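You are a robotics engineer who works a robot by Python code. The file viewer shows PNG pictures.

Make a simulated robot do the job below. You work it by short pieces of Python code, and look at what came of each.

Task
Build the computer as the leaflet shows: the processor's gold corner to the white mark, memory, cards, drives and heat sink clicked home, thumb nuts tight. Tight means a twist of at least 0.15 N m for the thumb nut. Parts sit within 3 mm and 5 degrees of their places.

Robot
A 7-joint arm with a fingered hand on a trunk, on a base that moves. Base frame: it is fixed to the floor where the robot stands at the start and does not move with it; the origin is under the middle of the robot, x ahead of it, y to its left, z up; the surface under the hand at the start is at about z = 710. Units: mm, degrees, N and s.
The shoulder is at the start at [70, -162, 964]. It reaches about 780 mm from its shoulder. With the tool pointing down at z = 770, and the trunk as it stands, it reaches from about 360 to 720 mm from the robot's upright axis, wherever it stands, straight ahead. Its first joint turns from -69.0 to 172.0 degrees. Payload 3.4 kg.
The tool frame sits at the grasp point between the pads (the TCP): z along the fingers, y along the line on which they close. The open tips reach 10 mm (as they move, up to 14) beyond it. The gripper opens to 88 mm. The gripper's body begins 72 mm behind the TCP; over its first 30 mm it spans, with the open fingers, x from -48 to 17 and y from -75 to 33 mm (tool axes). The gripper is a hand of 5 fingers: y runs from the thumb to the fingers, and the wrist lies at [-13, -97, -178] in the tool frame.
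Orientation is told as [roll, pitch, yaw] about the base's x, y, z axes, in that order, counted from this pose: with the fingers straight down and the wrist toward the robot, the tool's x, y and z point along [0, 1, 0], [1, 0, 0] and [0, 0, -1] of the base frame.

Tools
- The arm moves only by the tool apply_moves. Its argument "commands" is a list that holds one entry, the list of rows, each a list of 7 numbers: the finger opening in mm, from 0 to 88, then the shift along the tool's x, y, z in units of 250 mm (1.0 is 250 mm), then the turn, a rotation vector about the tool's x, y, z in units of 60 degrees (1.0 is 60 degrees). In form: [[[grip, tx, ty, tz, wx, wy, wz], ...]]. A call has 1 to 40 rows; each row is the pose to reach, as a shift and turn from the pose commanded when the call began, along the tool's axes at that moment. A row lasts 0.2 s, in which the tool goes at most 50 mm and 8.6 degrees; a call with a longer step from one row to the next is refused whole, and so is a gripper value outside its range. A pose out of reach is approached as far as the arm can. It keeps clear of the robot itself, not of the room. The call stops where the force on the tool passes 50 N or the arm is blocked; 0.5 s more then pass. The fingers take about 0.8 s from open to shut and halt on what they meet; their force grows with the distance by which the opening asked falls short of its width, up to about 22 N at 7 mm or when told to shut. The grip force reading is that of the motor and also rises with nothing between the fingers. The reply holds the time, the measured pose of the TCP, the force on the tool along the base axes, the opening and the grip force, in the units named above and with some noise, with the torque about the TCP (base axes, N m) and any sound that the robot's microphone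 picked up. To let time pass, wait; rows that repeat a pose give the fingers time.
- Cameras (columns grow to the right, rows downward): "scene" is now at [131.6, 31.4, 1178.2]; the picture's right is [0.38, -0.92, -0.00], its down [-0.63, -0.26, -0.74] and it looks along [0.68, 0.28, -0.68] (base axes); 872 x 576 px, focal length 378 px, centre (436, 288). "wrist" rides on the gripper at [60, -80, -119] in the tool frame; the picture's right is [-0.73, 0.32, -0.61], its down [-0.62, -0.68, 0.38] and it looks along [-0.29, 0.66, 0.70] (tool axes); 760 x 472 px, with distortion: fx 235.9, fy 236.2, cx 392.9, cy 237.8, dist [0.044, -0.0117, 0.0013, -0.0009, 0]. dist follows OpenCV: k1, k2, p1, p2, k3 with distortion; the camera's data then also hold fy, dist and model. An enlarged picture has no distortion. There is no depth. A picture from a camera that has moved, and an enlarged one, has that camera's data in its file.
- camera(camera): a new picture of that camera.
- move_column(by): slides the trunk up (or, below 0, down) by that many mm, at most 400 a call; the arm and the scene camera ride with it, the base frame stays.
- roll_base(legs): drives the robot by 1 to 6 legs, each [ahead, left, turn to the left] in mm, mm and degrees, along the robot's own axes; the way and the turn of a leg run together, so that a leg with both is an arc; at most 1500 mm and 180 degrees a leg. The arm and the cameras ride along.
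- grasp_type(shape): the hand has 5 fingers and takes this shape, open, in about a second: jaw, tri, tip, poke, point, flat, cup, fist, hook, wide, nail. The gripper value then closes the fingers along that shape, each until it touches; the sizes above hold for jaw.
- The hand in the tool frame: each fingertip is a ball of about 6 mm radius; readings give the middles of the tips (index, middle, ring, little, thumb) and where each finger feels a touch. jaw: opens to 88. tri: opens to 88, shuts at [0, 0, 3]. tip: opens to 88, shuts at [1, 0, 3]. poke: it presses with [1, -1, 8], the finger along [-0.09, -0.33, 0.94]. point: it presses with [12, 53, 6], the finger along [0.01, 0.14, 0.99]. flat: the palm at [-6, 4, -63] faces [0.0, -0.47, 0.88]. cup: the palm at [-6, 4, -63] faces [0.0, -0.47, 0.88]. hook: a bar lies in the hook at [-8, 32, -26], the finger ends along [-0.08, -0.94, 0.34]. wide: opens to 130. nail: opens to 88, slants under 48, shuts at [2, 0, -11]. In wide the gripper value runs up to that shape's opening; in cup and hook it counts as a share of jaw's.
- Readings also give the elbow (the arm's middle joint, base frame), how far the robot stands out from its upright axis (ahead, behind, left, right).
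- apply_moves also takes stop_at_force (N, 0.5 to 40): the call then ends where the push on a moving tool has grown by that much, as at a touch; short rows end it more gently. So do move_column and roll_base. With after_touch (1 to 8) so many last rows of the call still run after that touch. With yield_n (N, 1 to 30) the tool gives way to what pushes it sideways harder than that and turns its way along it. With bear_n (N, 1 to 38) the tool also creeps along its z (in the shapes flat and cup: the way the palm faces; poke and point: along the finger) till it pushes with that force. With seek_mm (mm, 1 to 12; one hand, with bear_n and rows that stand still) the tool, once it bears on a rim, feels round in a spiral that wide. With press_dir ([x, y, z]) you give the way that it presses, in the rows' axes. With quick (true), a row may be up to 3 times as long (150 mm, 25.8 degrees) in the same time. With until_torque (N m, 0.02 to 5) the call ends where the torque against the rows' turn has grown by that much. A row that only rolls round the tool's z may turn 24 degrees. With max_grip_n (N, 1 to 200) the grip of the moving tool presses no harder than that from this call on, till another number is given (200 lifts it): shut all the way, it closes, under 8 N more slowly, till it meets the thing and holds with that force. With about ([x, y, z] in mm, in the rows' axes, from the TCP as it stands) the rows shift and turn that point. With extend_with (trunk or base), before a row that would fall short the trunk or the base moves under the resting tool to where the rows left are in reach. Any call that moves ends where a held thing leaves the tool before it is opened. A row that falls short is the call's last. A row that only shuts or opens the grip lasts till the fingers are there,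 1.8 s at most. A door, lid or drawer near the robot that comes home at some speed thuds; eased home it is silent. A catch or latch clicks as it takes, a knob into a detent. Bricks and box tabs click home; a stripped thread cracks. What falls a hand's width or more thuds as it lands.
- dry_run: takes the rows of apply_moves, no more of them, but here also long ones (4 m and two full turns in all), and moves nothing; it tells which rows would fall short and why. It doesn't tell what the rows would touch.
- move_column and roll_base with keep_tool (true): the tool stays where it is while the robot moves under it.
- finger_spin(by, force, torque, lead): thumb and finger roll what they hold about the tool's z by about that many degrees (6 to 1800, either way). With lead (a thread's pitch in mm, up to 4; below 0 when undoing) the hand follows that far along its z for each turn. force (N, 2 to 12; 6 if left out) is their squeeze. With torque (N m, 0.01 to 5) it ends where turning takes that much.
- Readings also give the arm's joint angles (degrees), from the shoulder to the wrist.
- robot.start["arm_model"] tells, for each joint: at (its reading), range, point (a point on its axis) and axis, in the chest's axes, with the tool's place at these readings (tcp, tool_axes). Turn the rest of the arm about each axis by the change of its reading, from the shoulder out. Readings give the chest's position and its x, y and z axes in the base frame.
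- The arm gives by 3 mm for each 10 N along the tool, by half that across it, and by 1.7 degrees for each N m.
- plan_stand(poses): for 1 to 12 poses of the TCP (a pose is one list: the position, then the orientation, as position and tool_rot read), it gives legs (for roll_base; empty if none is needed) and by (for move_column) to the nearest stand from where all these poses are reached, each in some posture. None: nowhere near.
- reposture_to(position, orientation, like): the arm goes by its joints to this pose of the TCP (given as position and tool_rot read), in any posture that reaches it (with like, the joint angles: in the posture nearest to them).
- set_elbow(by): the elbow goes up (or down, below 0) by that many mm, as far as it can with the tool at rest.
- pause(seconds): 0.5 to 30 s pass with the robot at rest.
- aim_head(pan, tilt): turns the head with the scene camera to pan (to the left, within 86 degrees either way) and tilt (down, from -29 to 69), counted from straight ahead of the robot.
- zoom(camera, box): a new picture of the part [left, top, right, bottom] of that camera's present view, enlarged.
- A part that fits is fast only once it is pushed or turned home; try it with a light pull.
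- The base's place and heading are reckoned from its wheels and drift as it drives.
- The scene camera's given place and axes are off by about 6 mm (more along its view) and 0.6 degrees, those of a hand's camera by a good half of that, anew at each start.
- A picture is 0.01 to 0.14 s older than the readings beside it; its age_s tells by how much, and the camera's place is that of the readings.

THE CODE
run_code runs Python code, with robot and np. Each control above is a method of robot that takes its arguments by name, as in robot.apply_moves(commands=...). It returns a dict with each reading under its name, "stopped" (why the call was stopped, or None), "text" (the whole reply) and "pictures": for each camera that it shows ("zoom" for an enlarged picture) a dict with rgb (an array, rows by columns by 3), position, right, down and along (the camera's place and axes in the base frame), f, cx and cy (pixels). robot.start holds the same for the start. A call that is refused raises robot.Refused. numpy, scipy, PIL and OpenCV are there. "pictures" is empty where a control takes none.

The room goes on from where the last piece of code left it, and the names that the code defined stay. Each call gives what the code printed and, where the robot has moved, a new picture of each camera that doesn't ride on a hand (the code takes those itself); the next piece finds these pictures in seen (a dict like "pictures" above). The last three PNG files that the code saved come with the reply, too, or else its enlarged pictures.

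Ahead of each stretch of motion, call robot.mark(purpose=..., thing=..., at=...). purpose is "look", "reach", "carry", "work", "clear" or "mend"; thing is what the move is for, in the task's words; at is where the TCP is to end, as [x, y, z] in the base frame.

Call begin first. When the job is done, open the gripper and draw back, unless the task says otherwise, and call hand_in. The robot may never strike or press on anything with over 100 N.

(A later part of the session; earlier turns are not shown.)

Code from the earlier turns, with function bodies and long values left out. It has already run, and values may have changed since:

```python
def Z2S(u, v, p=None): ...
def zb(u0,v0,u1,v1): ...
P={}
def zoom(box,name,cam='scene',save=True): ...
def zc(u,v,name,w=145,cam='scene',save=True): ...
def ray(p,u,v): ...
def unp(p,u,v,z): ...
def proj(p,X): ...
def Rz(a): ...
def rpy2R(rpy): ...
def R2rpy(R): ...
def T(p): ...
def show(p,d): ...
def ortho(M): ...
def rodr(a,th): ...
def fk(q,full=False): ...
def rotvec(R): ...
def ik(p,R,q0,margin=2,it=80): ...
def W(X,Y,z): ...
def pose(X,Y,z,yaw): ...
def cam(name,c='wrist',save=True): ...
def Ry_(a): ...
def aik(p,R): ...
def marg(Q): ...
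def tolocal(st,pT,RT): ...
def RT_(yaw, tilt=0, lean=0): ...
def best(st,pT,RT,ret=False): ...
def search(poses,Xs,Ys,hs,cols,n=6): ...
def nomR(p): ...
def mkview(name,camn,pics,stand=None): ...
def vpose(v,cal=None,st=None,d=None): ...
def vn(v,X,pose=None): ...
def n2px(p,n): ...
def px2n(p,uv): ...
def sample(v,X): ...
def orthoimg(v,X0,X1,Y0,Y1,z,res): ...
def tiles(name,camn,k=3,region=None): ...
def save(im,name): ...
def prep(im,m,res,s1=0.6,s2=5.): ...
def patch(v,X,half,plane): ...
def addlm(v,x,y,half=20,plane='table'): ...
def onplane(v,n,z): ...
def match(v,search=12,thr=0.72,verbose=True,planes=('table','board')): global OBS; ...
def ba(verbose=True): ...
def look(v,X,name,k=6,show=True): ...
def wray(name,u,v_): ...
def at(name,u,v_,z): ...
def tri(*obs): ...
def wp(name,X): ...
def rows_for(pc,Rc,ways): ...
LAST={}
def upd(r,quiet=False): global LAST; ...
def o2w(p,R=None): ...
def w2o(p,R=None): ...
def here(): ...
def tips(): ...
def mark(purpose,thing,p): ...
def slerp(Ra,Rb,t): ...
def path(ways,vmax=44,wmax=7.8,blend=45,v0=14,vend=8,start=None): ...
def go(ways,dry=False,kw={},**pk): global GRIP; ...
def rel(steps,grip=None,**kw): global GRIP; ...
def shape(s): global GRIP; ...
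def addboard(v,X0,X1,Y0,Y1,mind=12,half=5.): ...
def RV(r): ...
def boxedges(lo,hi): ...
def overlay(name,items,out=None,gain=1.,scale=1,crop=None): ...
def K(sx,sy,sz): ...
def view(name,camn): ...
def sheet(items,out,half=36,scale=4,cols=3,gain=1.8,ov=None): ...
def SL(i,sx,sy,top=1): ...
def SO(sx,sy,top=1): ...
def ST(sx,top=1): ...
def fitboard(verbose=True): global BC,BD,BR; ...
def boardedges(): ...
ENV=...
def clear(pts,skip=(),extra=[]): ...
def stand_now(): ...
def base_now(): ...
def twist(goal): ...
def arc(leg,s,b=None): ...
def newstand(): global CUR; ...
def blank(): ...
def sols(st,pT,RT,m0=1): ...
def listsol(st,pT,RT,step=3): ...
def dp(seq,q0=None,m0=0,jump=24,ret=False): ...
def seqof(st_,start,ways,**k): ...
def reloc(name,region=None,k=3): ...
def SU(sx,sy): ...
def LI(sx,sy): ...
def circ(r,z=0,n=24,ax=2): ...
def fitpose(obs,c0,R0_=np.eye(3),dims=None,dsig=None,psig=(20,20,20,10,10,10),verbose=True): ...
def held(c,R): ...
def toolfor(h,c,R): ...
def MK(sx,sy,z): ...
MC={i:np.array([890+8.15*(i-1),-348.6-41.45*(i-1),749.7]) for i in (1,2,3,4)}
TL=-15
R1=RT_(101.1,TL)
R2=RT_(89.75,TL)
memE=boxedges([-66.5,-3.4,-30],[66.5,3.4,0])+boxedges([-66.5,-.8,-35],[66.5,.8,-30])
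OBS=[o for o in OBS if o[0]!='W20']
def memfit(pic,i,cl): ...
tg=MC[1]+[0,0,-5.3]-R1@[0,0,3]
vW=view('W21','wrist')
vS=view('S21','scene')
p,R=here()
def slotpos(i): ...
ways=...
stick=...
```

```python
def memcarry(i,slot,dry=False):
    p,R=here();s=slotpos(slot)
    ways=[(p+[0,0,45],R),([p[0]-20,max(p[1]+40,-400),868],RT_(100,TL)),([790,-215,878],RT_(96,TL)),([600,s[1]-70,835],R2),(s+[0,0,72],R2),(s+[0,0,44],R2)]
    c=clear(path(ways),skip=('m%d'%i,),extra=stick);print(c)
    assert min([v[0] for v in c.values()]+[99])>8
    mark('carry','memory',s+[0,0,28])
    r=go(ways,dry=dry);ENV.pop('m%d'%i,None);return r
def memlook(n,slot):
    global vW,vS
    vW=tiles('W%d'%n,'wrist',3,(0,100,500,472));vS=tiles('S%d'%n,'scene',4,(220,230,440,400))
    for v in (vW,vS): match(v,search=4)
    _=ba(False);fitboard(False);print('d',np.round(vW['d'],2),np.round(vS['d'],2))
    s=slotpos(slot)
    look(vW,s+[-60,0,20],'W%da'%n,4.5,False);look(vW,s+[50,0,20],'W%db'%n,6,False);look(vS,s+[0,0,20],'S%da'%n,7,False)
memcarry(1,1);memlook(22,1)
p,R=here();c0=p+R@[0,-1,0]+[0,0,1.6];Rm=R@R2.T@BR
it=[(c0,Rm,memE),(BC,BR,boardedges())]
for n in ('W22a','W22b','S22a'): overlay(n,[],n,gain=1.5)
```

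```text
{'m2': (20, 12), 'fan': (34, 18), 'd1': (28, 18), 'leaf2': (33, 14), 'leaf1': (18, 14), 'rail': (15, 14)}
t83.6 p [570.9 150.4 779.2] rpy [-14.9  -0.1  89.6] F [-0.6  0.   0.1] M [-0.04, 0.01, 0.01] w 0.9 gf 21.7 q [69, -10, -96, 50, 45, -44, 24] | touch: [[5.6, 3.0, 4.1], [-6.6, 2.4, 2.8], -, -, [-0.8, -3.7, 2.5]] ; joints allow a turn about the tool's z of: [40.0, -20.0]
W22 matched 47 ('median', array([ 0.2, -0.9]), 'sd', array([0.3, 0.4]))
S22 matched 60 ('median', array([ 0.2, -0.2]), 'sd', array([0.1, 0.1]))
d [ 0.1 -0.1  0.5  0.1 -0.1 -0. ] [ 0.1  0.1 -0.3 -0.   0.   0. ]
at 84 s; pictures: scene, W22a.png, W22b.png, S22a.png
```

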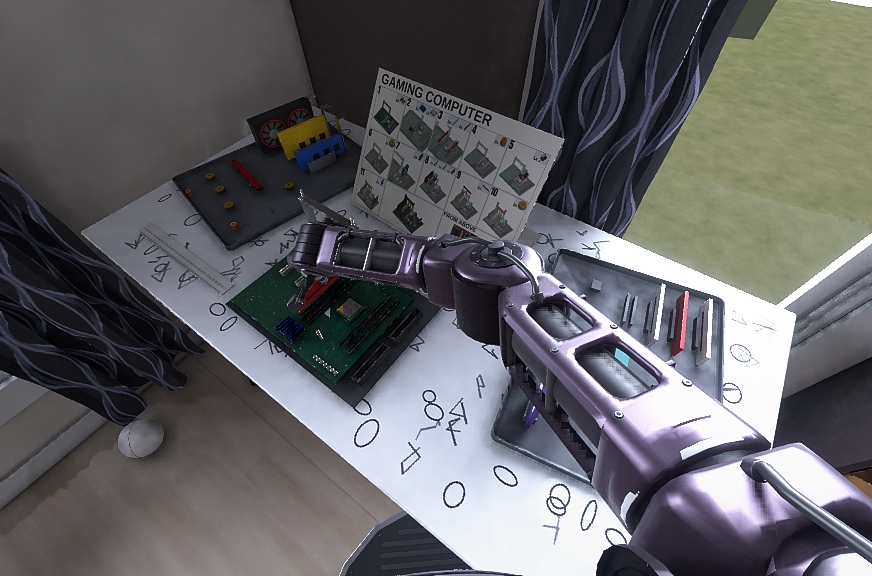

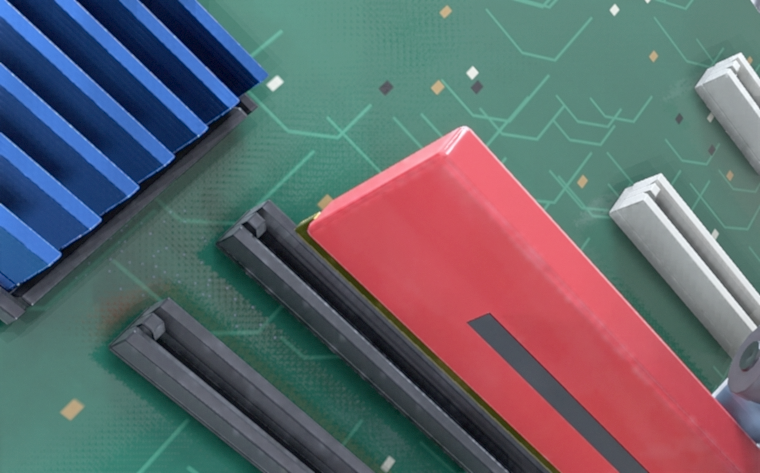

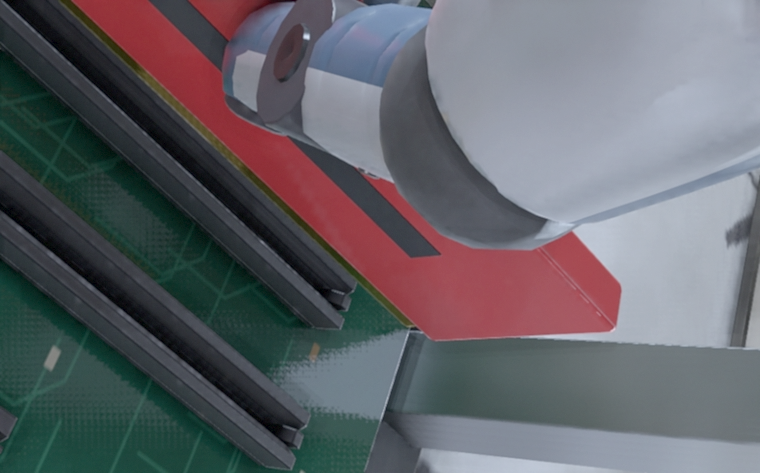

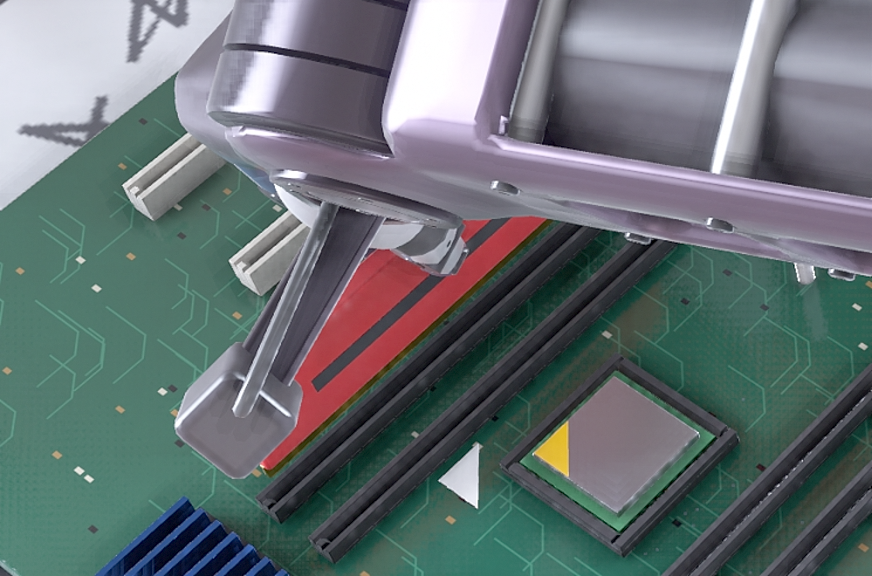

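```python
# dims: L,T,H body,tab h,tab t,stripe len,stripe top,stripe bottom
def MB(sx,sy,z): return lambda d:np.array([sx*(d[0]/2-.2),sy*(d[1]/2-.2),[-.2,-d[2]+.2][z]])
def MT(sx,sy=-1): return lambda d:np.array([sx*d[0]/2,sy*d[4]/2,-d[2]-d[3]])
def MS(sx,b): return lambda d:np.array([sx*d[5]/2,-d[1]/2-.1,-d[6+b]])
MD=[133.2,6.8,30,5,1.6,85,12,18]
ob=[('W22a',466,126,MB(-1,1,0)),('W22a',446,154,MB(-1,-1,0)),('W22a',308,231,MB(-1,-1,1)),('W22a',296,229,MT(-1)),('W22a',530,472,MT(-1),MT(1)),('W22a',712,393,MB(-1,1,0),MB(1,1,0)),
('W22b',433,340,MB(1,-1,1)),('W22b',616,331,MB(1,-1,0)),('W22b',621,286,MB(1,1,0)),('W22b',409,328,MT(1)),('W22a',467,322,MS(-1,1)),('W22a',490,313,MS(-1,0)),('W22b',411,257,MS(1,1)),('W22b',441,255,MS(1,0)),
('S22a',317,392,MS(-1,1)),('S22a',311,382,MS(-1,0)),('S22a',270,475,MT(-1))]
cM,RM,dM=fitpose(ob,c0,np.eye(3),dims=MD,dsig=[.3,.2,.7,.5,.1,5,4,4])
print('in tool',held(cM,RM)[0],'at pinch',held(cM+RM@[0,0,-4.5],RM)[0],'tab',cM+RM@[0,0,-dM[2]-dM[3]],slotpos(1))
def memedges(d): return boxedges([-d[0]/2,-d[1]/2,-d[2]],[d[0]/2,d[1]/2,0])+boxedges([-d[0]/2,-.8,-d[2]-d[3]],[d[0]/2,.8,-d[2]])+boxedges([-d[5]/2,-d[1]/2-.1,-d[7]],[d[5]/2,-d[1]/2-.1,-d[6]])
it=[(cM,RM,memedges(dM)),(BC,BR,boardedges())]
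for n in ('W22a','W22b','S22a'): overlay(n,it,n,gain=1.5)
```

```text
c [569.4 149.9 782.2] rot [-5.15, -0.51, -0.09] dims [133.2   6.6  29.5   4.8   1.6  90.4  14.3  19. ] sd [0.25, 0.33, 0.43, 0.38, 0.27, 0.2, 0.3, 0.17, 0.28, 0.25, 0.1, 0.32, 0.21, 0.22] res [ 2.5  1.3  0.6  0.9 14.6  0.7  0.5  0.5  0.5  0.2  0.4  0.2  0.5  0.2  0.3  0.3  1.5]
in tool [ 0.6 -1.7 -3.3] at pinch [ 1.7 -2.1  1. ] tab [569.7 146.8 748.1] [570.1 150.8 732.7]
at 84 s; pictures: W22a.png, W22b.png, S22a.png
```

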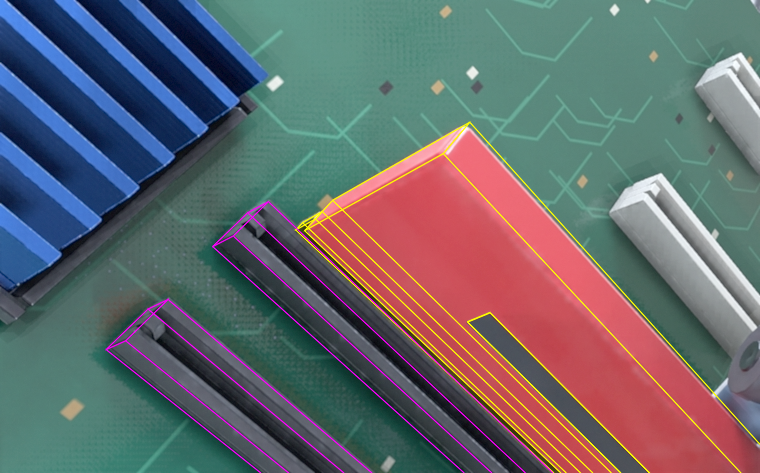

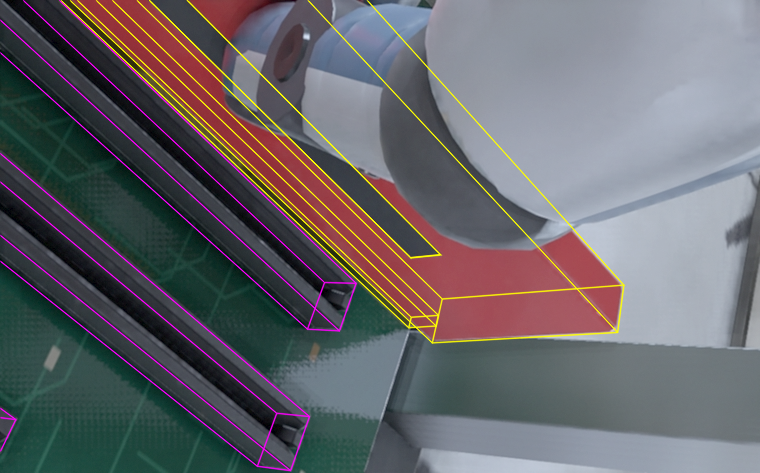

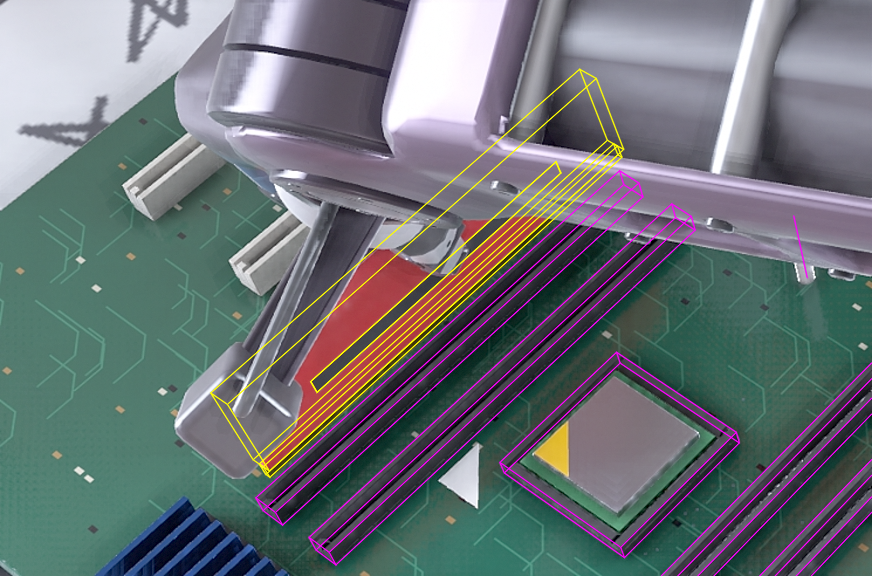

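```python
MD=dM.copy()
def insert(H,seat,Rgoal,above=4,depth=8,f=4,purpose='carry',thing='memory',step=1.5):
    """H: held frame (origin = the point that enters); seat: the mouth"""
    pt,Rt=toolfor(H,seat+[0,0,above],Rgoal);mark(purpose,thing,pt-[0,0,above+4])
    go([(pt,Rt)],vend=4)
    p,R=here();e=pt-p;w=np.degrees(rotvec(Rt@R.T));print('err',e,w)
    e=0.6*e;n=int(np.ceil((above+depth)/step))
    r=rel([[e[0],e[1],-step*i] for i in range(1,n+1)],stop_at_force=f)
    p,R=here();print('part - seat',p+R@H[0]-seat,np.degrees(rotvec(R@H[1]@Rgoal.T)));return r
H=held(cM+RM@[0,0,-dM[2]-dM[3]]+[0,.5,-.7],RM)
r=insert(H,slotpos(1),BR)
vW=view('W23','wrist');s=slotpos(1);_=look(vW,s+[-60,0,5],'W23a',6,False);_=look(vW,s+[55,0,5],'W23b',8,False)
for n in ('W23a','W23b'): overlay(n,[],n,gain=1.6)
```

```text
t84.7 p [572.3 151.4 767.2] rpy [-14.6  -5.1  89.6] F [-1.3 -0.5  0. ] M [0.03, -0.0, 0.0] w 1.8 gf 21.5 q [66, -7, -96, 53, 37, -40, 31] | touch: [[6.1, 3.1, 3.4], [-8.5, 2.5, 3.1], -, -, [-1.6, -4.1, 1.9]] ; joints allow a turn about the tool's z of: [40.0, -10.0]
err [-0.7  0.8  1.5] [ 0.2  0.2 -0.1]
t86.8 p [570.1 152.4 760.5] rpy [-14.6  -5.1  89.7] F [-2.4 -0.1 -0.7] M [-0.01, -0.01, 0.0] w 1.9 gf 21.7 q [65, -8, -96, 51, 37, -39, 30] | touch: [[5.9, 2.9, 3.0], [-8.7, 3.0, 3.5], -, -, [-1.7, -4.9, 0.9]] ; joints allow a turn about the tool's z of: [40.0, -10.0] ; heard: snap ; stopped in row 8: the force on the tool changed by as much as was asked; the commanded pose now lies on the row's line, as far along as the tool got
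part - seat [-1.3  0.1 -4.2] [-0.2 -0.2  0.2]
at 87 s; pictures: scene, W23a.png, W23b.png
```

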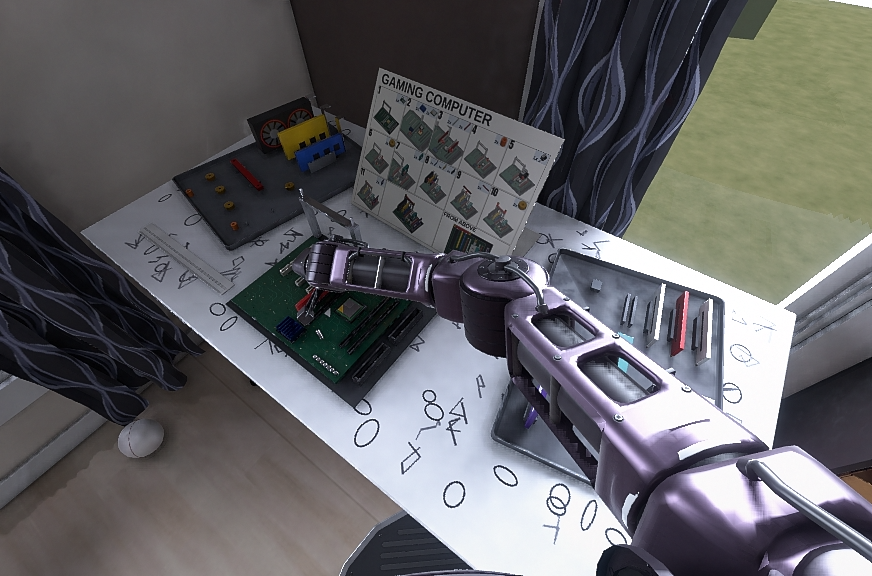

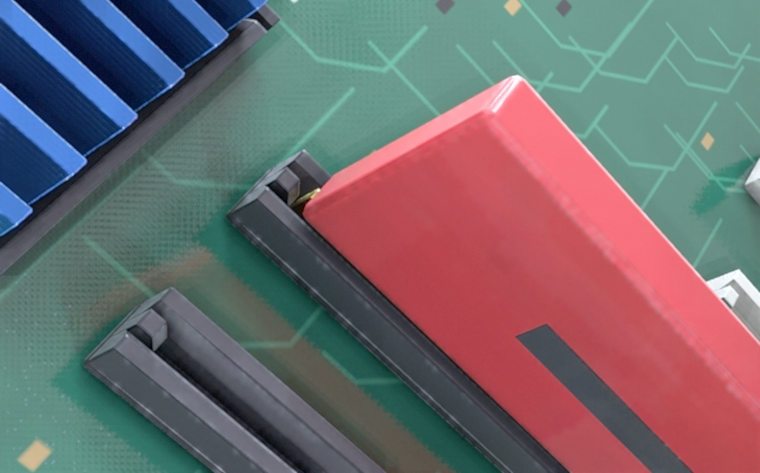

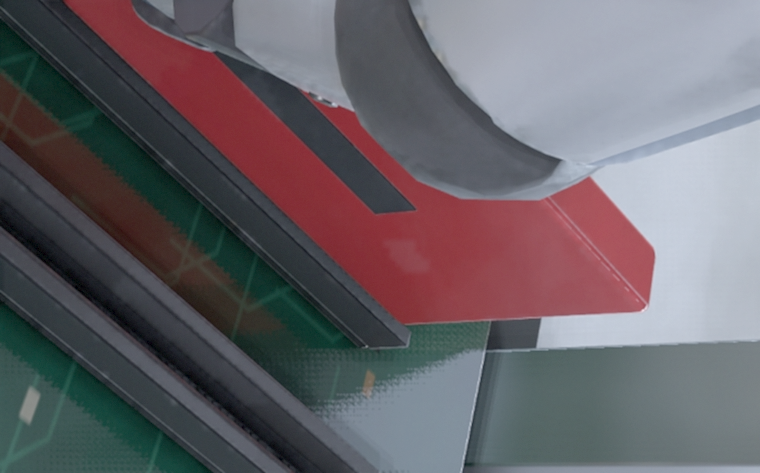

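```python
def pull(thing,f=3.5):
    z0=here()[0][2];mark('work',thing,here()[0])
    r=rel([[0,0,1.2*i] for i in range(1,5)],stop_at_force=f);dz=here()[0][2]-z0
    ok=r['stopped'] is not None and r['wrist_force'][2]<-1.5 and dz<2.5;print('pull dz',round(dz,1),'holds',ok);return ok
def memrelease(side=0):
    mark('clear','memory',here()[0]+[0,0,40])
    rel([[0,-side,-.5]],grip=13)
def memget(i):
    p,R=here();tg=MC[i]+[0,0,-5.0]-R1@[0,0,3]+[-1,0,0]
    ways=[(p+[0,0,45],R,14),([620,p[1]-90,845],R2,20),([790,-215,868],RT_(96,TL),24),([tg[0]-15,max(tg[1]+25,-420),845],R1,24),(tg+[0,0,45],R1,24),(tg,R1,24)]
    c=clear(path(ways),skip=('m%d'%i,));print(c)
    mark('reach','memory',tg)
    r=go(ways,vend=5);assert r['stopped'] is None
    e=tg-here()[0];print('err',e)
    rel([[0,0,0]],grip=0);print(LAST['fingertips'])
assert pull('memory')
memrelease();memget(2)
vW=view('W24','wrist');_=look(vW,MC[2]+[-20,0,-5],'W24a',2)
```

```text
t88.0 p [570.3 152.4 760.7] rpy [-14.6  -5.1  89.7] F [-0.5 -0.4 -2.2] M [-0.04, -0.02, 0.02] w 2.0 gf 22.1 q [65, -8, -96, 51, 37, -39, 30] | touch: [[5.5, 3.6, 3.2], [-8.8, 2.7, 2.9], -, -, [-1.4, -4.1, 2.7]] ; joints allow a turn about the tool's z of: [40.0, -10.0] ; stopped in row 3: the force on the tool changed by as much as was asked; the commanded pose now lies on the row's line, as far along as the tool got
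pull dz 0.2 holds True
t89.9 p [572.1 153.  761. ] rpy [-14.6  -5.2  89.6] F [ 0.   0.  -0.2] M [-0.03, -0.02, -0.01] w 10.8 gf 0.1 q [65, -8, -96, 52, 36, -39, 31] | joints allow a turn about the tool's z of: [40.0, -10.0]
{'rail': (39, 13), 'm3': (12, 12), 'm4': (39, 7)}
t95.1 p [ 896.3 -391.2  744.3] rpy [-14.8  -0.2 101.1] F [ 0.4  0.1 -0.4] M [0.02, 0.0, 0.0] w 22.1 gf 0.0 q [56, 68, -90, 59, 145, -42, -110] | joints allow a turn about the tool's z of: [70.0, -50.0]
err [0.1 1.  3.3]
t96.6 p [ 895.  -390.4  744.9] rpy [-14.8  -0.3 101.2] F [0.9 3.5 0.1] M [0.05, -0.03, 0.0] w 0.6 gf 21.7 q [56, 68, -90, 59, 145, -42, -110] | mean force: [-0.83, 1.42, 0.11] ; touch: [[7.0, 4.3, 4.0], [-7.0, 5.1, 4.1], -, -, [-0.7, -2.2, 2.1]] ; joints allow a turn about the tool's z of: [70.0, -50.0]
[[6.9, 7.9, 4.0], [-7.2, 7.8, 4.4], [-20.6, -5.8, -49.7], [-29.7, -7.5, -55.4], [0.5, -5.4, 2.3]]
at 97 s; pictures: scene, W24a.png
```

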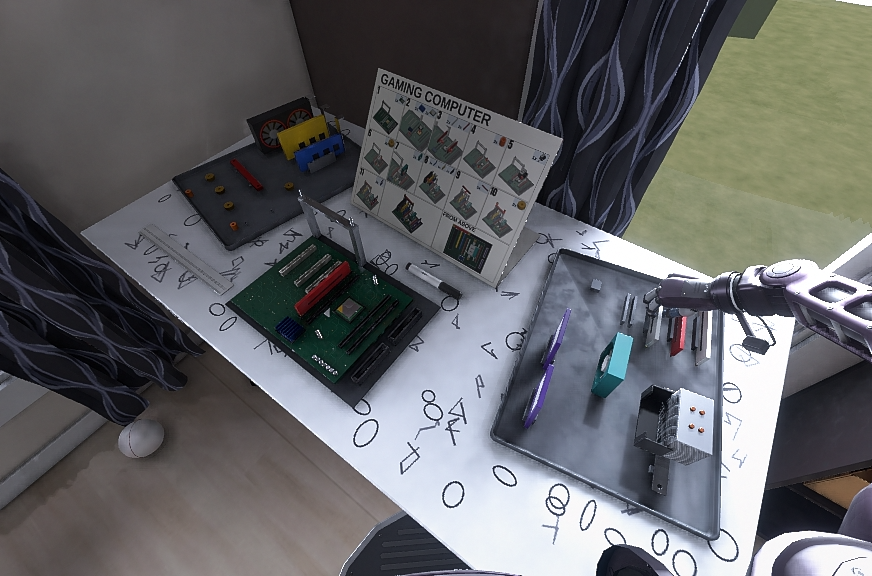

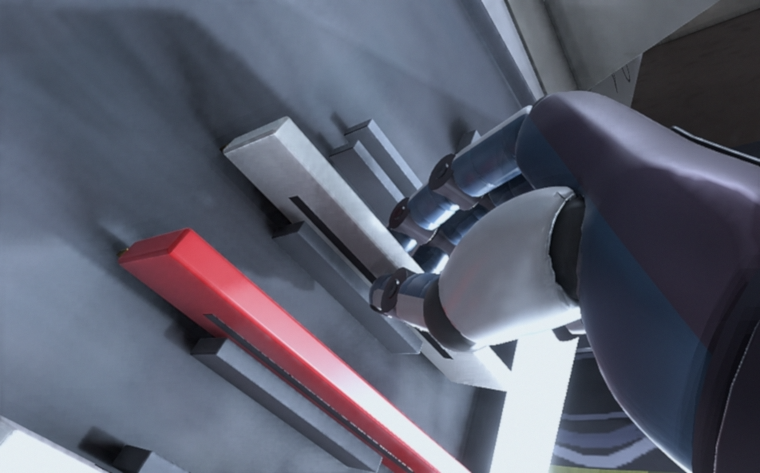

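```python
R2=RV([5,0,0])@RT_(89.75,TL)
ENV['s1']=(list(slotpos(1)[:2])+[726],0,[134,7,37])
def memcarry(i,slot,dry=False):
    p,R=here();s=slotpos(slot);dz=p[2]-748.3
    ways=[(p+[0,0,45],R),([p[0]-25,max(p[1]+40,-400),868],RT_(100,TL)),([780,-215,878],RT_(96,TL)),([600,s[1]-70,835],R2),(s+[0,1,72],R2),(s+[0,1,41+dz],R2)]
    c=clear(path(ways),skip=('m%d'%i,'s1','s2','s3','s4'),extra=stick);print(c)
    assert min([v[0] for v in c.values()]+[99])>8
    mark('carry','memory',s+[0,0,28])
    r=go(ways,dry=dry);ENV.pop('m%d'%i,None);return r
memcarry(2,2);memlook(25,2)
for n in ('W25a','W25b'): overlay(n,[],n,gain=1.2)
```

```text
{'m3': (17, 12), 'fan': (35, 18), 'd1': (27, 18), 'leaf1': (30, 14), 'rail': (19, 14)}
t101.6 p [571.8 130.5 767.9] rpy [-15.   -4.9  89.6] F [ 0.4 -0.3 -0.6] M [0.04, 0.01, 0.01] w 1.8 gf 22.1 q [65, -2, -94, 63, 32, -45, 34] | touch: [[1.0, 7.0, 2.4], [-2.9, 7.2, 2.7], -, -, [-2.4, -3.9, 2.0]] ; joints allow a turn about the tool's z of: [60.0, -20.0]
W25 matched 41 ('median', array([-0.6,  2.6]), 'sd', array([0.7, 1. ]))
S25 matched 58 ('median', array([0.2, 0.4]), 'sd', array([0.1, 0.1]))
d [-0.7  0.9  0.5 -0.  -0.  -0.1] [-0.1  0.1 -0.2 -0.  -0.   0. ]
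at 102 s; pictures: scene, W25a.png, W25b.png
```

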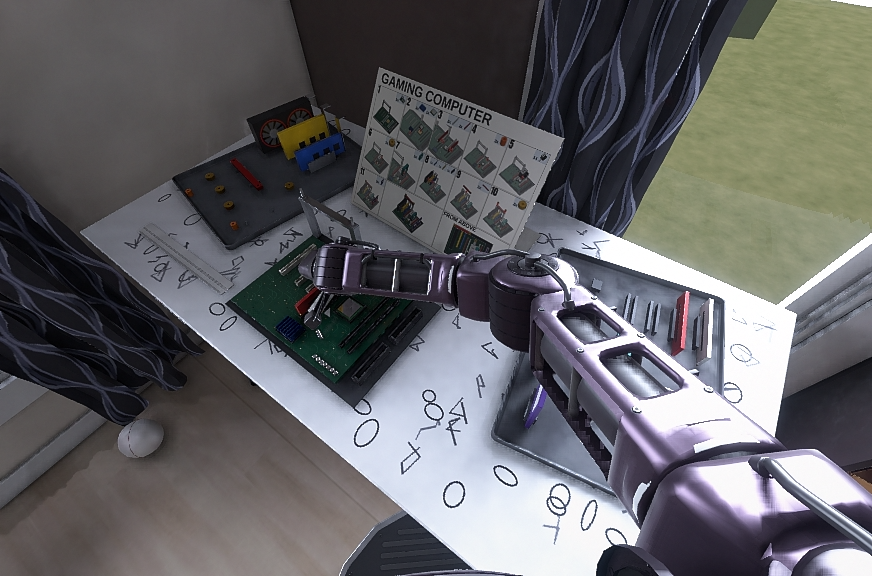

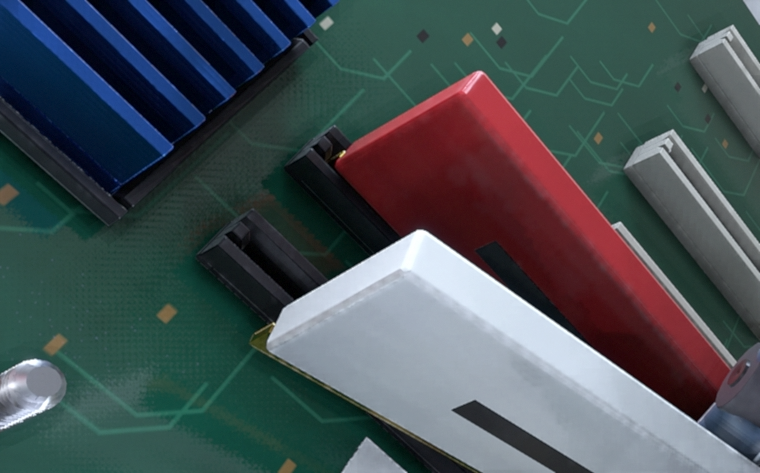

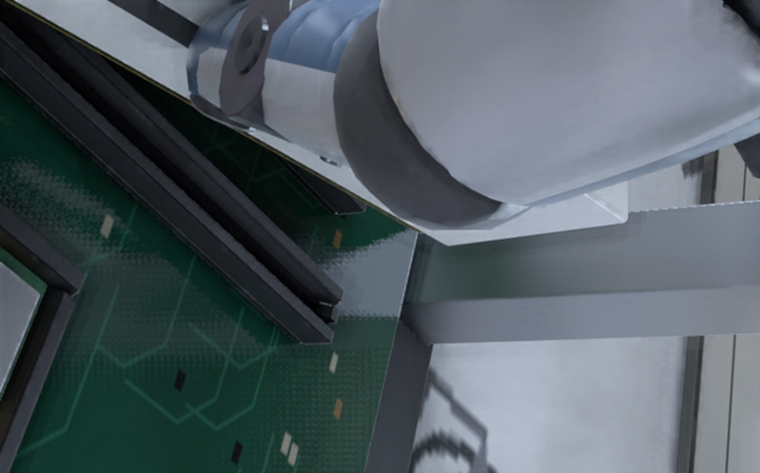

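```python
print(LAST['fingertips'])
ob=[('W25a',421,228,MB(-1,1,0)),('W25a',404,269,MB(-1,-1,0)),('W25a',265,349,MB(-1,-1,1)),('W25a',249,342,MT(-1)),('W25a',700,422,MB(-1,1,0),MB(1,1,0)),('W25a',452,410,MS(-1,1)),('W25a',475,399,MS(-1,0)),
('W25b',445,246,MB(1,-1,1)),('W25b',626,223,MB(1,-1,0)),('W25b',150,80,MB(-1,-1,1),MB(1,-1,1)),('W25b',300,165,MB(-1,-1,1),MB(1,-1,1))]
p,R=here()
cM,RM,_=fitpose(ob,p+[0,0,6],np.eye(3),dims=MD,dsig=[.01]*8)
print('in tool',held(cM,RM)[0],'tab',cM+RM@[0,0,-MD[2]-MD[3]],'ends',cM+RM@[66,0,-34.3],cM+RM@[-66,0,-34.3],slotpos(2))
_=look(vW,p,'W25c',2,False);it=[(cM,RM,memedges(MD)),(BC,BR,boardedges())]
overlay('W25c',it,'a',gain=1.3);_=look(vW,p,'W25d',5);overlay('S25a',it,'b',gain=1.4)
```

```text
[[2.8, 4.6, 3.4], [-5.0, 7.2, 3.2], [-21.1, -4.3, -55.3], [-31.1, -4.9, -59.0], [-2.9, -6.6, 2.1]]
c [573.  130.3 775.9] rot [-2.14, -2.23, 11.96] dims [133.2   6.6  29.5   4.8   1.6  90.4  14.3  19. ] sd [0.2, 0.34, 0.42, 0.34, 0.23, 0.16, 0.01, 0.01, 0.01, 0.01, 0.01, 0.01, 0.01, 0.01] res [1.5 1.4 1.5 1.1 2.6 1.5 1.2 1.4 0.5 1.1 0.7]
in tool [-3.   0.6 -7.5] tab [574.5 129.2 741.7] ends [639.  142.9 744. ] [509.9 115.5 739.4] [569.7 129.9 732.8]
at 102 s; pictures: a.png, W25d.png, b.png
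```

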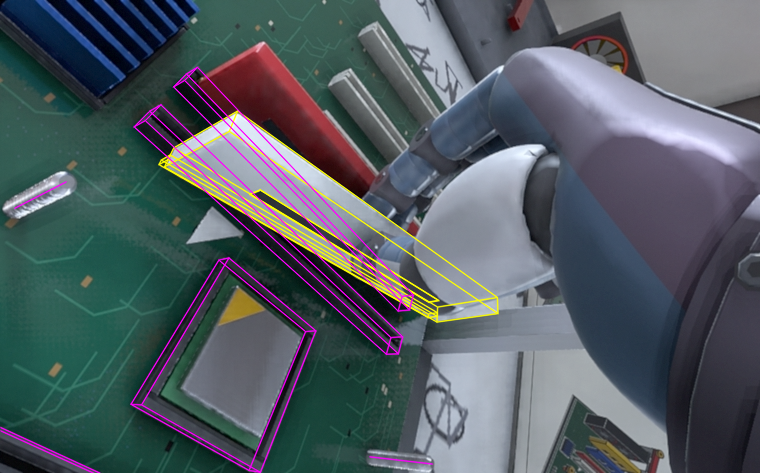

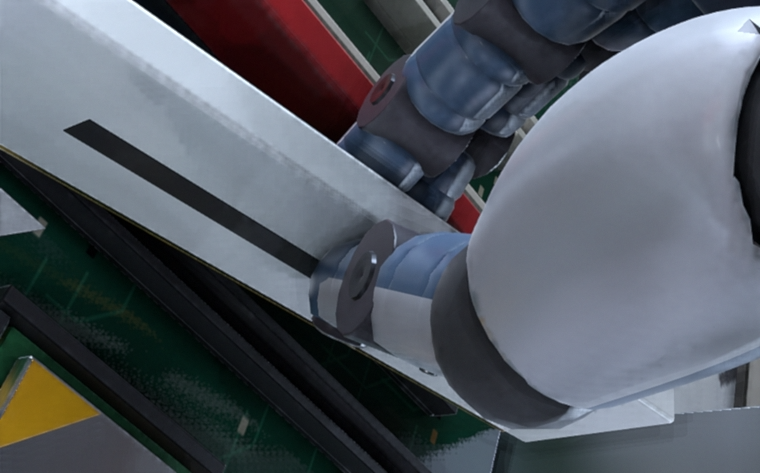

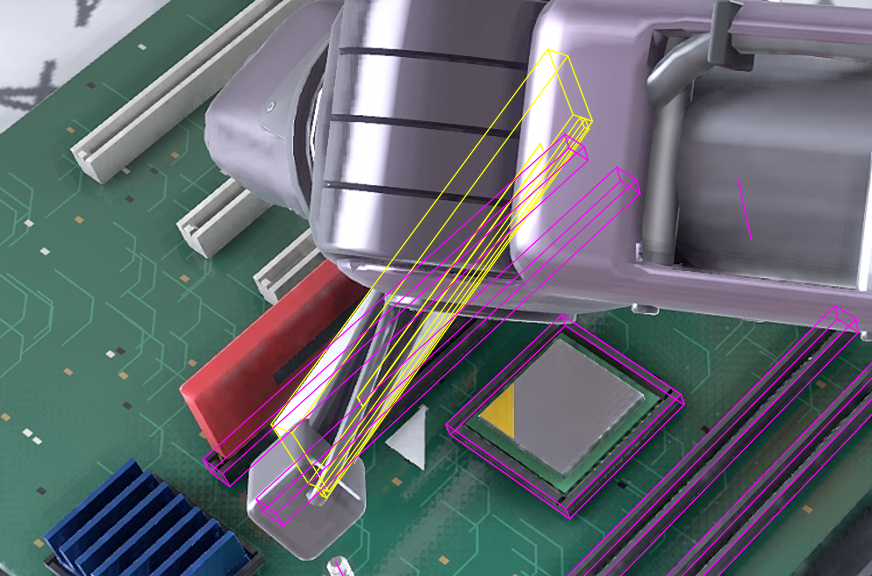

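```python
H=held(cM+RM@[0,0,-MD[2]-MD[3]]+[0,.5,-.7],RM)
pt,Rt=toolfor(H,slotpos(2)+[0,0,6],BR);mark('mend','memory',pt)
go([(pt,Rt)],vend=5);print(LAST['fingertips'])
vW=tiles('W26','wrist',3,(0,100,500,472));match(vW,search=4);_=ba(False);fitboard(False);print(np.round(vW['d'],2))
s=slotpos(2);look(vW,s+[-60,0,20],'W26a',4.5,False);look(vW,s+[50,0,20],'W26b',6,False)
p,R=here();it=[(p+R@H[0]+R@H[1]@[0,-.5,MD[2]+MD[3]+.7],R@H[1],memedges(MD))]
for n in ('W26a','W26b'): overlay(n,it,n,gain=1.2)
```

```text
t102.9 p [567.7 129.7 768. ] rpy [-12.7  -6.6  77.4] F [-0.6 -0.4 -1. ] M [0.01, 0.01, 0.01] w 3.0 gf 22.1 q [62, -4, -90, 63, 23, -53, 47] | touch: [[1.2, 3.6, 3.1], [-6.4, 4.4, 2.6], -, -, [-1.3, -4.4, 2.0]] ; joints allow a turn about the tool's z of: [40.0, -30.0]
[[1.9, 6.1, 2.9], [-7.2, 5.8, 1.9], [-21.1, -4.3, -55.3], [-31.1, -4.9, -59.0], [-2.2, -7.1, 1.8]]
W26 matched 46 ('median', array([-0.7,  0.3]), 'sd', array([0.2, 0.3]))
[ 0.1  0.3  0.6 -0.   0.  -0. ]
at 103 s; pictures: scene, W26a.png, W26b.png
```

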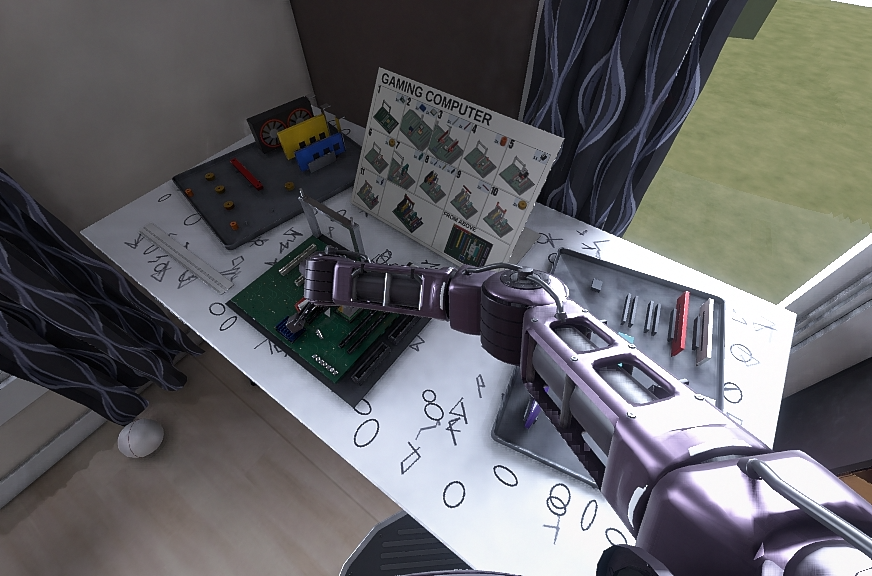

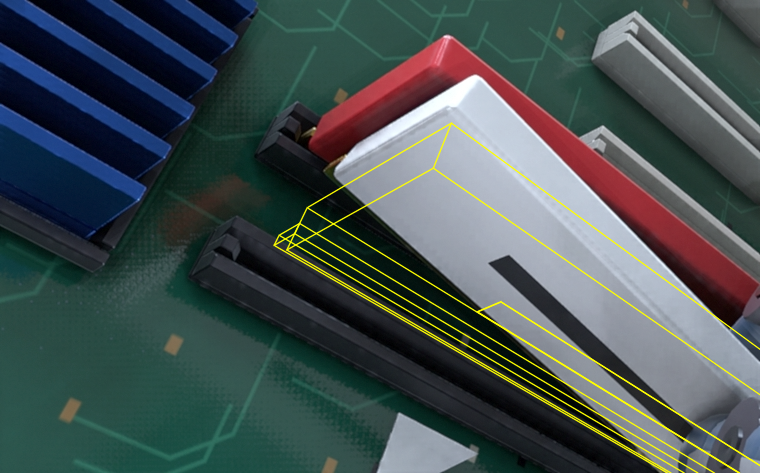

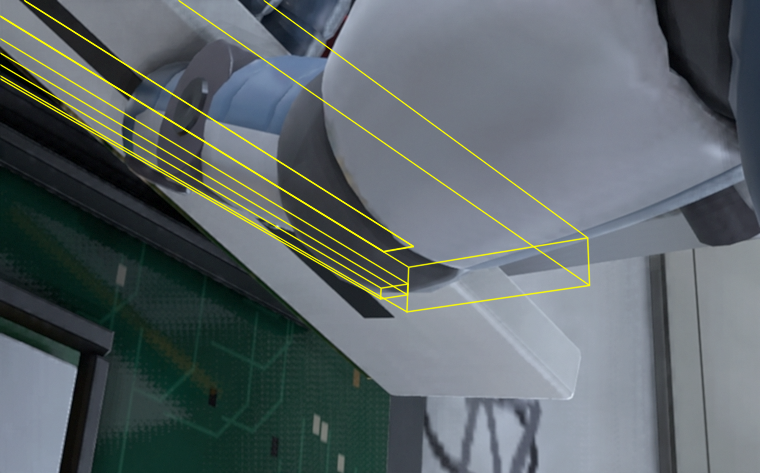

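```python
ob=[('W26a',476,74,MB(-1,1,0)),('W26a',451,108,MB(-1,-1,0)),('W26a',334,176,MB(-1,-1,1)),('W26a',323,171,MT(-1)),('W26a',488,262,MS(-1,1)),('W26a',510,255,MS(-1,0)),
('W26b',395,396,MB(1,-1,1)),('W26b',572,400,MB(1,-1,0)),('W26b',581,353,MB(1,1,0)),('W26b',364,318,MS(1,1)),('W26b',394,317,MS(1,0))]
cM,RM,_=fitpose(ob,p+[0,0,6],np.eye(3),dims=MD,dsig=[.01]*8)
H=held(cM+RM@[0,0,-MD[2]-MD[3]]+[0,.5,-.7],RM)
pt,Rt=toolfor(H,slotpos(2)+[0,0,6],BR);print(pt,R2rpy(Rt));mark('mend','memory',pt)
go([(pt,Rt)],vend=5,kw=dict(max_grip_n=11));print(LAST['fingertips'])
def memwrist(n,slot,H=None):
    global vW
    vW=tiles('W%d'%n,'wrist',3,(0,100,500,472));match(vW,search=4);_=ba(False);fitboard(False);print(np.round(vW['d'],2))
    s=slotpos(slot);look(vW,s+[-60,0,20],'W%da'%n,4.5,False);look(vW,s+[50,0,20],'W%db'%n,6,False)
    p,R=here();it=[] if H is None else [(p+R@H[0]+R@H[1]@[0,-.5,MD[2]+MD[3]+.7],R@H[1],memedges(MD))]
    for k in 'ab': overlay('W%d'%n+k,it,'W%d'%n+k,gain=1.2)
memwrist(27,2,H)
```

```text
c [569.5 127.6 773.3] rot [6.51, -2.03, -11.9] dims [133.2   6.6  29.5   4.8   1.6  90.4  14.3  19. ] sd [0.25, 0.35, 0.4, 0.34, 0.27, 0.22, 0.01, 0.01, 0.01, 0.01, 0.01, 0.01, 0.01, 0.01] res [1.3 0.7 1.4 1.9 0.7 1.8 1.5 1.1 0.3 0.6 0.4]
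[567.6 130.9 768.4] [-11.4   0.1  89.1]
t104.2 p [568.3 131.9 766.1] rpy [-11.4  -0.2  88.9] F [ 0.5 -0.5 -1.3] M [-0.0, -0.01, 0.01] w 2.0 gf 10.9 q [65, -5, -91, 57, 42, -47, 25] | touch: [[8.0, 4.0, 4.2], [-7.4, 3.3, 2.5], -, -, [-0.1, -3.1, 2.0]] ; joints allow a turn about the tool's z of: [50.0, -30.0]
[[8.1, 8.1, 3.9], [-7.0, 8.3, 2.9], [-21.1, -4.3, -55.3], [-31.1, -4.9, -59.0], [0.3, -7.2, 2.3]]
W27 matched 49 ('median', array([ 0.3, -0.1]), 'sd', array([0.5, 0.6]))
[ 0.3  0.1 -1.2  0.1  0.  -0. ]
at 104 s; pictures: scene, W27a.png, W27b.png
```

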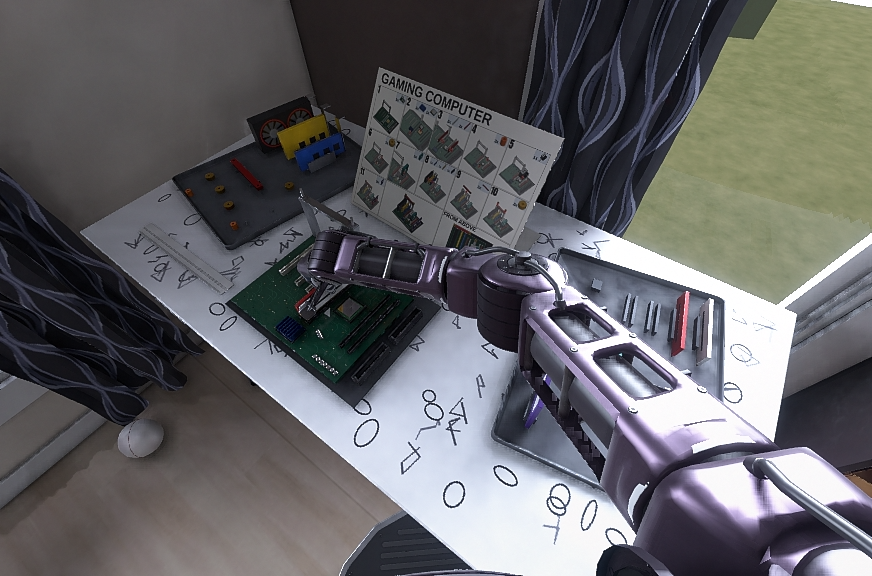

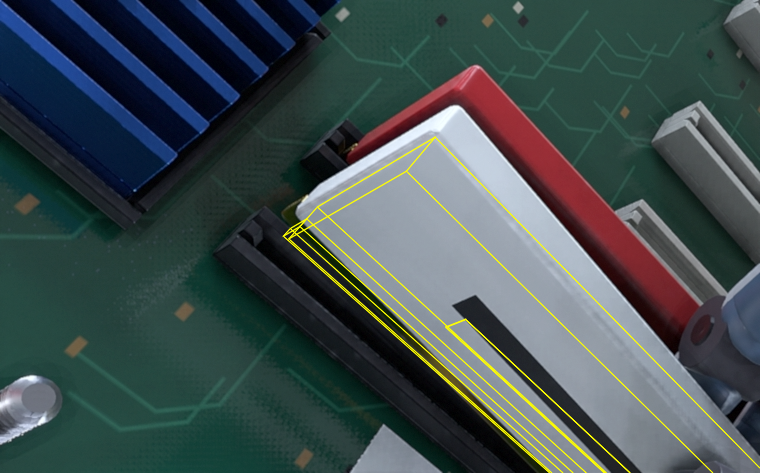

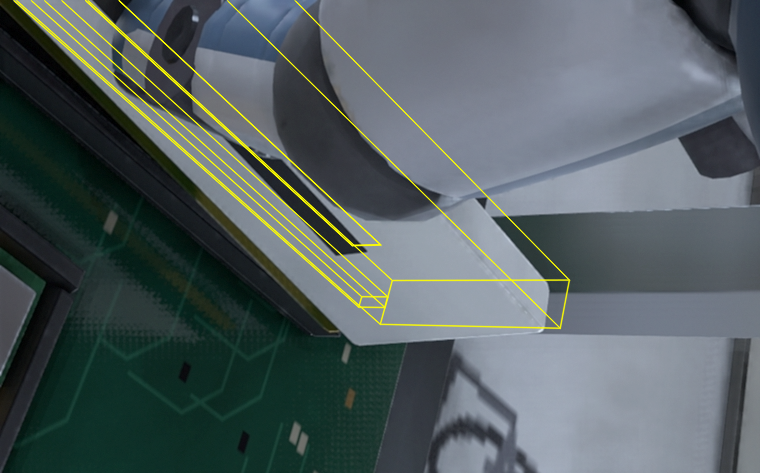

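```python
def mfit(n,a,b):
    """a: near top-left, top-right, bottom, tab, stripe low, stripe high; b: far bottom, top-right, top-left, stripe low, stripe high"""
    ma=[MB(-1,1,0),MB(-1,-1,0),MB(-1,-1,1),MT(-1),MS(-1,1),MS(-1,0)];mb=[MB(1,-1,1),MB(1,-1,0),MB(1,1,0),MS(1,1),MS(1,0),MT(1)]
    ob=[('W%da'%n,*x,m) for x,m in zip(a,ma) if x]+[('W%db'%n,*x,m) for x,m in zip(b,mb) if x]
    cM,RM,_=fitpose(ob,here()[0]+[0,0,5],np.eye(3),dims=MD,dsig=[.01]*8,psig=(20,20,20,20,20,20))
    print('top in tool',held(cM,RM)[0],'tab ends',cM+RM@[66,0,-34.3],cM+RM@[-66,0,-34.3])
    return held(cM+RM@[0,0,-MD[2]-MD[3]]+[0,.4,-.6],RM)
H=mfit(27,[(459,104),(432,130),(296,216),(280,215),(452,306),(475,295)],[(357,346),(543,333),(550,290),(340,256),(367,252),(331,333)]);print(slotpos(2));blank()
```

```text
c [568.8 131.4 772.8] rot [-6.14, 2.3, -2.55] dims [133.2   6.6  29.5   4.8   1.6  90.4  14.3  19. ] sd [0.13, 0.28, 0.33, 0.35, 0.19, 0.16, 0.01, 0.01, 0.01, 0.01, 0.01, 0.01, 0.01, 0.01] res [0.5 2.2 3.  1.3 0.5 0.9 0.1 1.2 1.6 2.6 0.8 0.9]
top in tool [-1.8 -0.3 -6.5] tab ends [633.2 124.7 736.2] [501.4 130.8 741.2]
[569.7 130.1 732.6]
at 104 s; pictures: n.png
```

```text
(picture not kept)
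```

```python
pt,Rt=toolfor(H,slotpos(2)+[0,0,4],BR);print(pt,R2rpy(Rt));mark('carry','memory',pt-[0,0,8])
go([(pt,Rt)],vend=4);print(LAST['fingertips'])
memwrist(28,2,H)
```

```text
[569.4 130.6 764.8] [-13.7  -6.3  91.5]
t105.2 p [569.1 129.7 766.3] rpy [-13.5  -6.4  91.6] F [ 0.3 -0.5  0. ] M [0.03, -0.01, -0.01] w 1.2 gf 11.0 q [64, -1, -93, 63, 32, -42, 31] | touch: [[7.9, 4.4, 4.4], [-6.6, 3.6, 2.8], -, -, [-0.6, -1.9, 3.8]] ; joints allow a turn about the tool's z of: [60.0, -20.0]
[[8.1, 8.1, 3.9], [-7.0, 6.9, 2.8], [-21.1, -4.3, -55.3], [-31.1, -4.9, -59.0], [0.3, -7.2, 2.3]]
W28 matched 36 ('median', array([1.1, 0.8]), 'sd', array([0.3, 0.5]))
[-0.6 -0.4  0.1  0.  -0.1 -0. ]
at 105 s; pictures: scene, W28a.png, W28b.png
```

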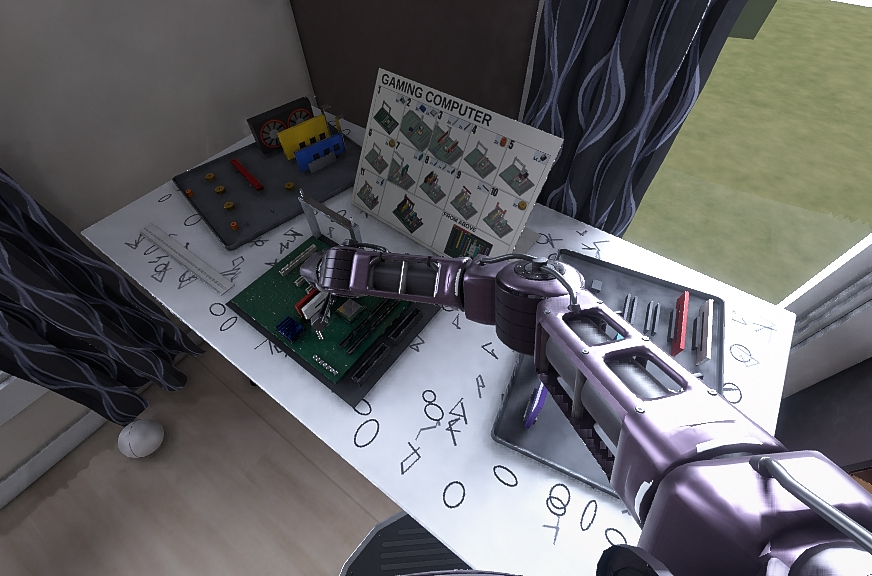

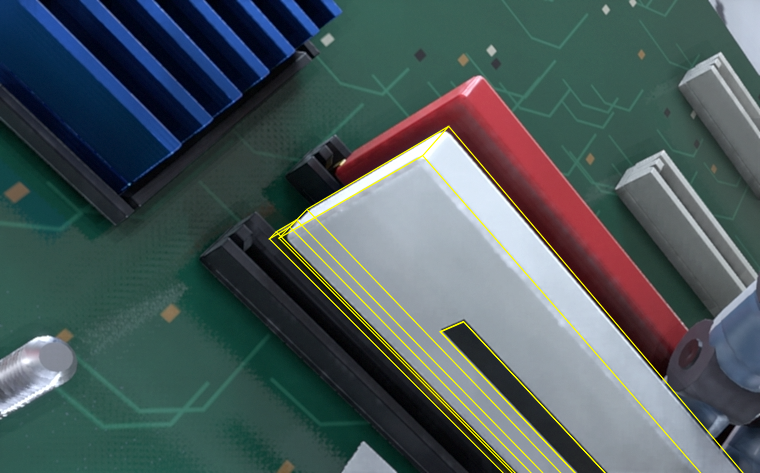

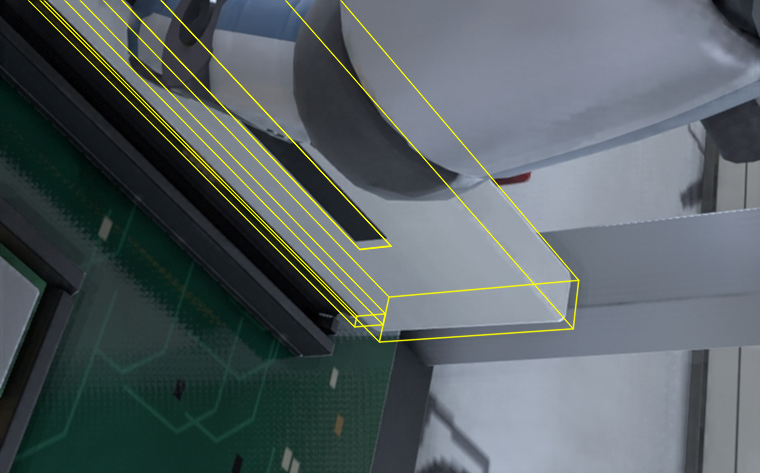

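```python
H=mfit(28,[(448,130),(425,158),(287,237),None,(442,332),(465,322)],[(380,332),(566,322),(568,281),(356,241),(385,239),None])
def descend(H,seat,Rgoal,depth=8,f=4,step=1.5,gain=1.):
    p,R=here();pt,Rt=toolfor(H,seat,Rgoal);e=pt-p;w=np.degrees(rotvec(Rt@R.T));print('to go',e,w)
    n=int(np.ceil((-e[2]+depth)/step))
    r=rel([[gain*e[0],gain*e[1],-step*i,*(gain*w)] for i in range(0,n+1)],stop_at_force=f)
    p,R=here();print('part - seat',p+R@H[0]-seat,np.degrees(rotvec(R@H[1]@Rgoal.T)));return r
r=descend(H,slotpos(2),BR,f=5)
def seatlook(n,slot):
    global vW
    vW=view('W%d'%n,'wrist');s=slotpos(slot);look(vW,s+[-60,0,5],'W%da'%n,6,False);look(vW,s+[55,0,5],'W%db'%n,8,False)
    a,b=[np.clip(255*(P['W%d'%n+k]['rgb']/255.)**(1/1.5),0,255).astype(np.uint8) for k in 'ab'];save(np.hstack([a[:460,130:620],b[:460,200:700]]),'a')
seatlook(29,2)
```

```text
c [569.9 129.8 771.8] rot [1.1, 0.17, -0.04] dims [133.2   6.6  29.5   4.8   1.6  90.4  14.3  19. ] sd [0.15, 0.38, 0.37, 0.44, 0.25, 0.24, 0.01, 0.01, 0.01, 0.01, 0.01, 0.01, 0.01, 0.01] res [1.5 1.  0.1 1.5 1.1 2.1 0.5 3.8 1.4 1.5]
top in tool [-2.1  0.7 -5.1] tab ends [635.8 130.4 737.3] [503.8 130.5 737.7]
to go [-0.2 -0.2 -4.3] [-1.1 -0.2 -0.1]
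t107.0 p [569.9 128.7 762.6] rpy [-13.6  -5.3  91.8] F [-0.9 -1.2  1.6] M [0.06, -0.01, 0.03] w 1.5 gf 10.9 q [64, -2, -93, 62, 34, -42, 30] | touch: [[7.9, 3.8, 3.9], [-6.0, 5.9, 2.3], -, -, [1.3, -4.0, 2.7]] ; joints allow a turn about the tool's z of: [60.0, -20.0] ; stopped in row 7: the force on the tool changed by as much as was asked; the commanded pose now lies on the row's line, as far along as the tool got
part - seat [ 1.  -0.9  0.6] [0.  0.  0.2]
at 107 s; pictures: scene, a.png
```

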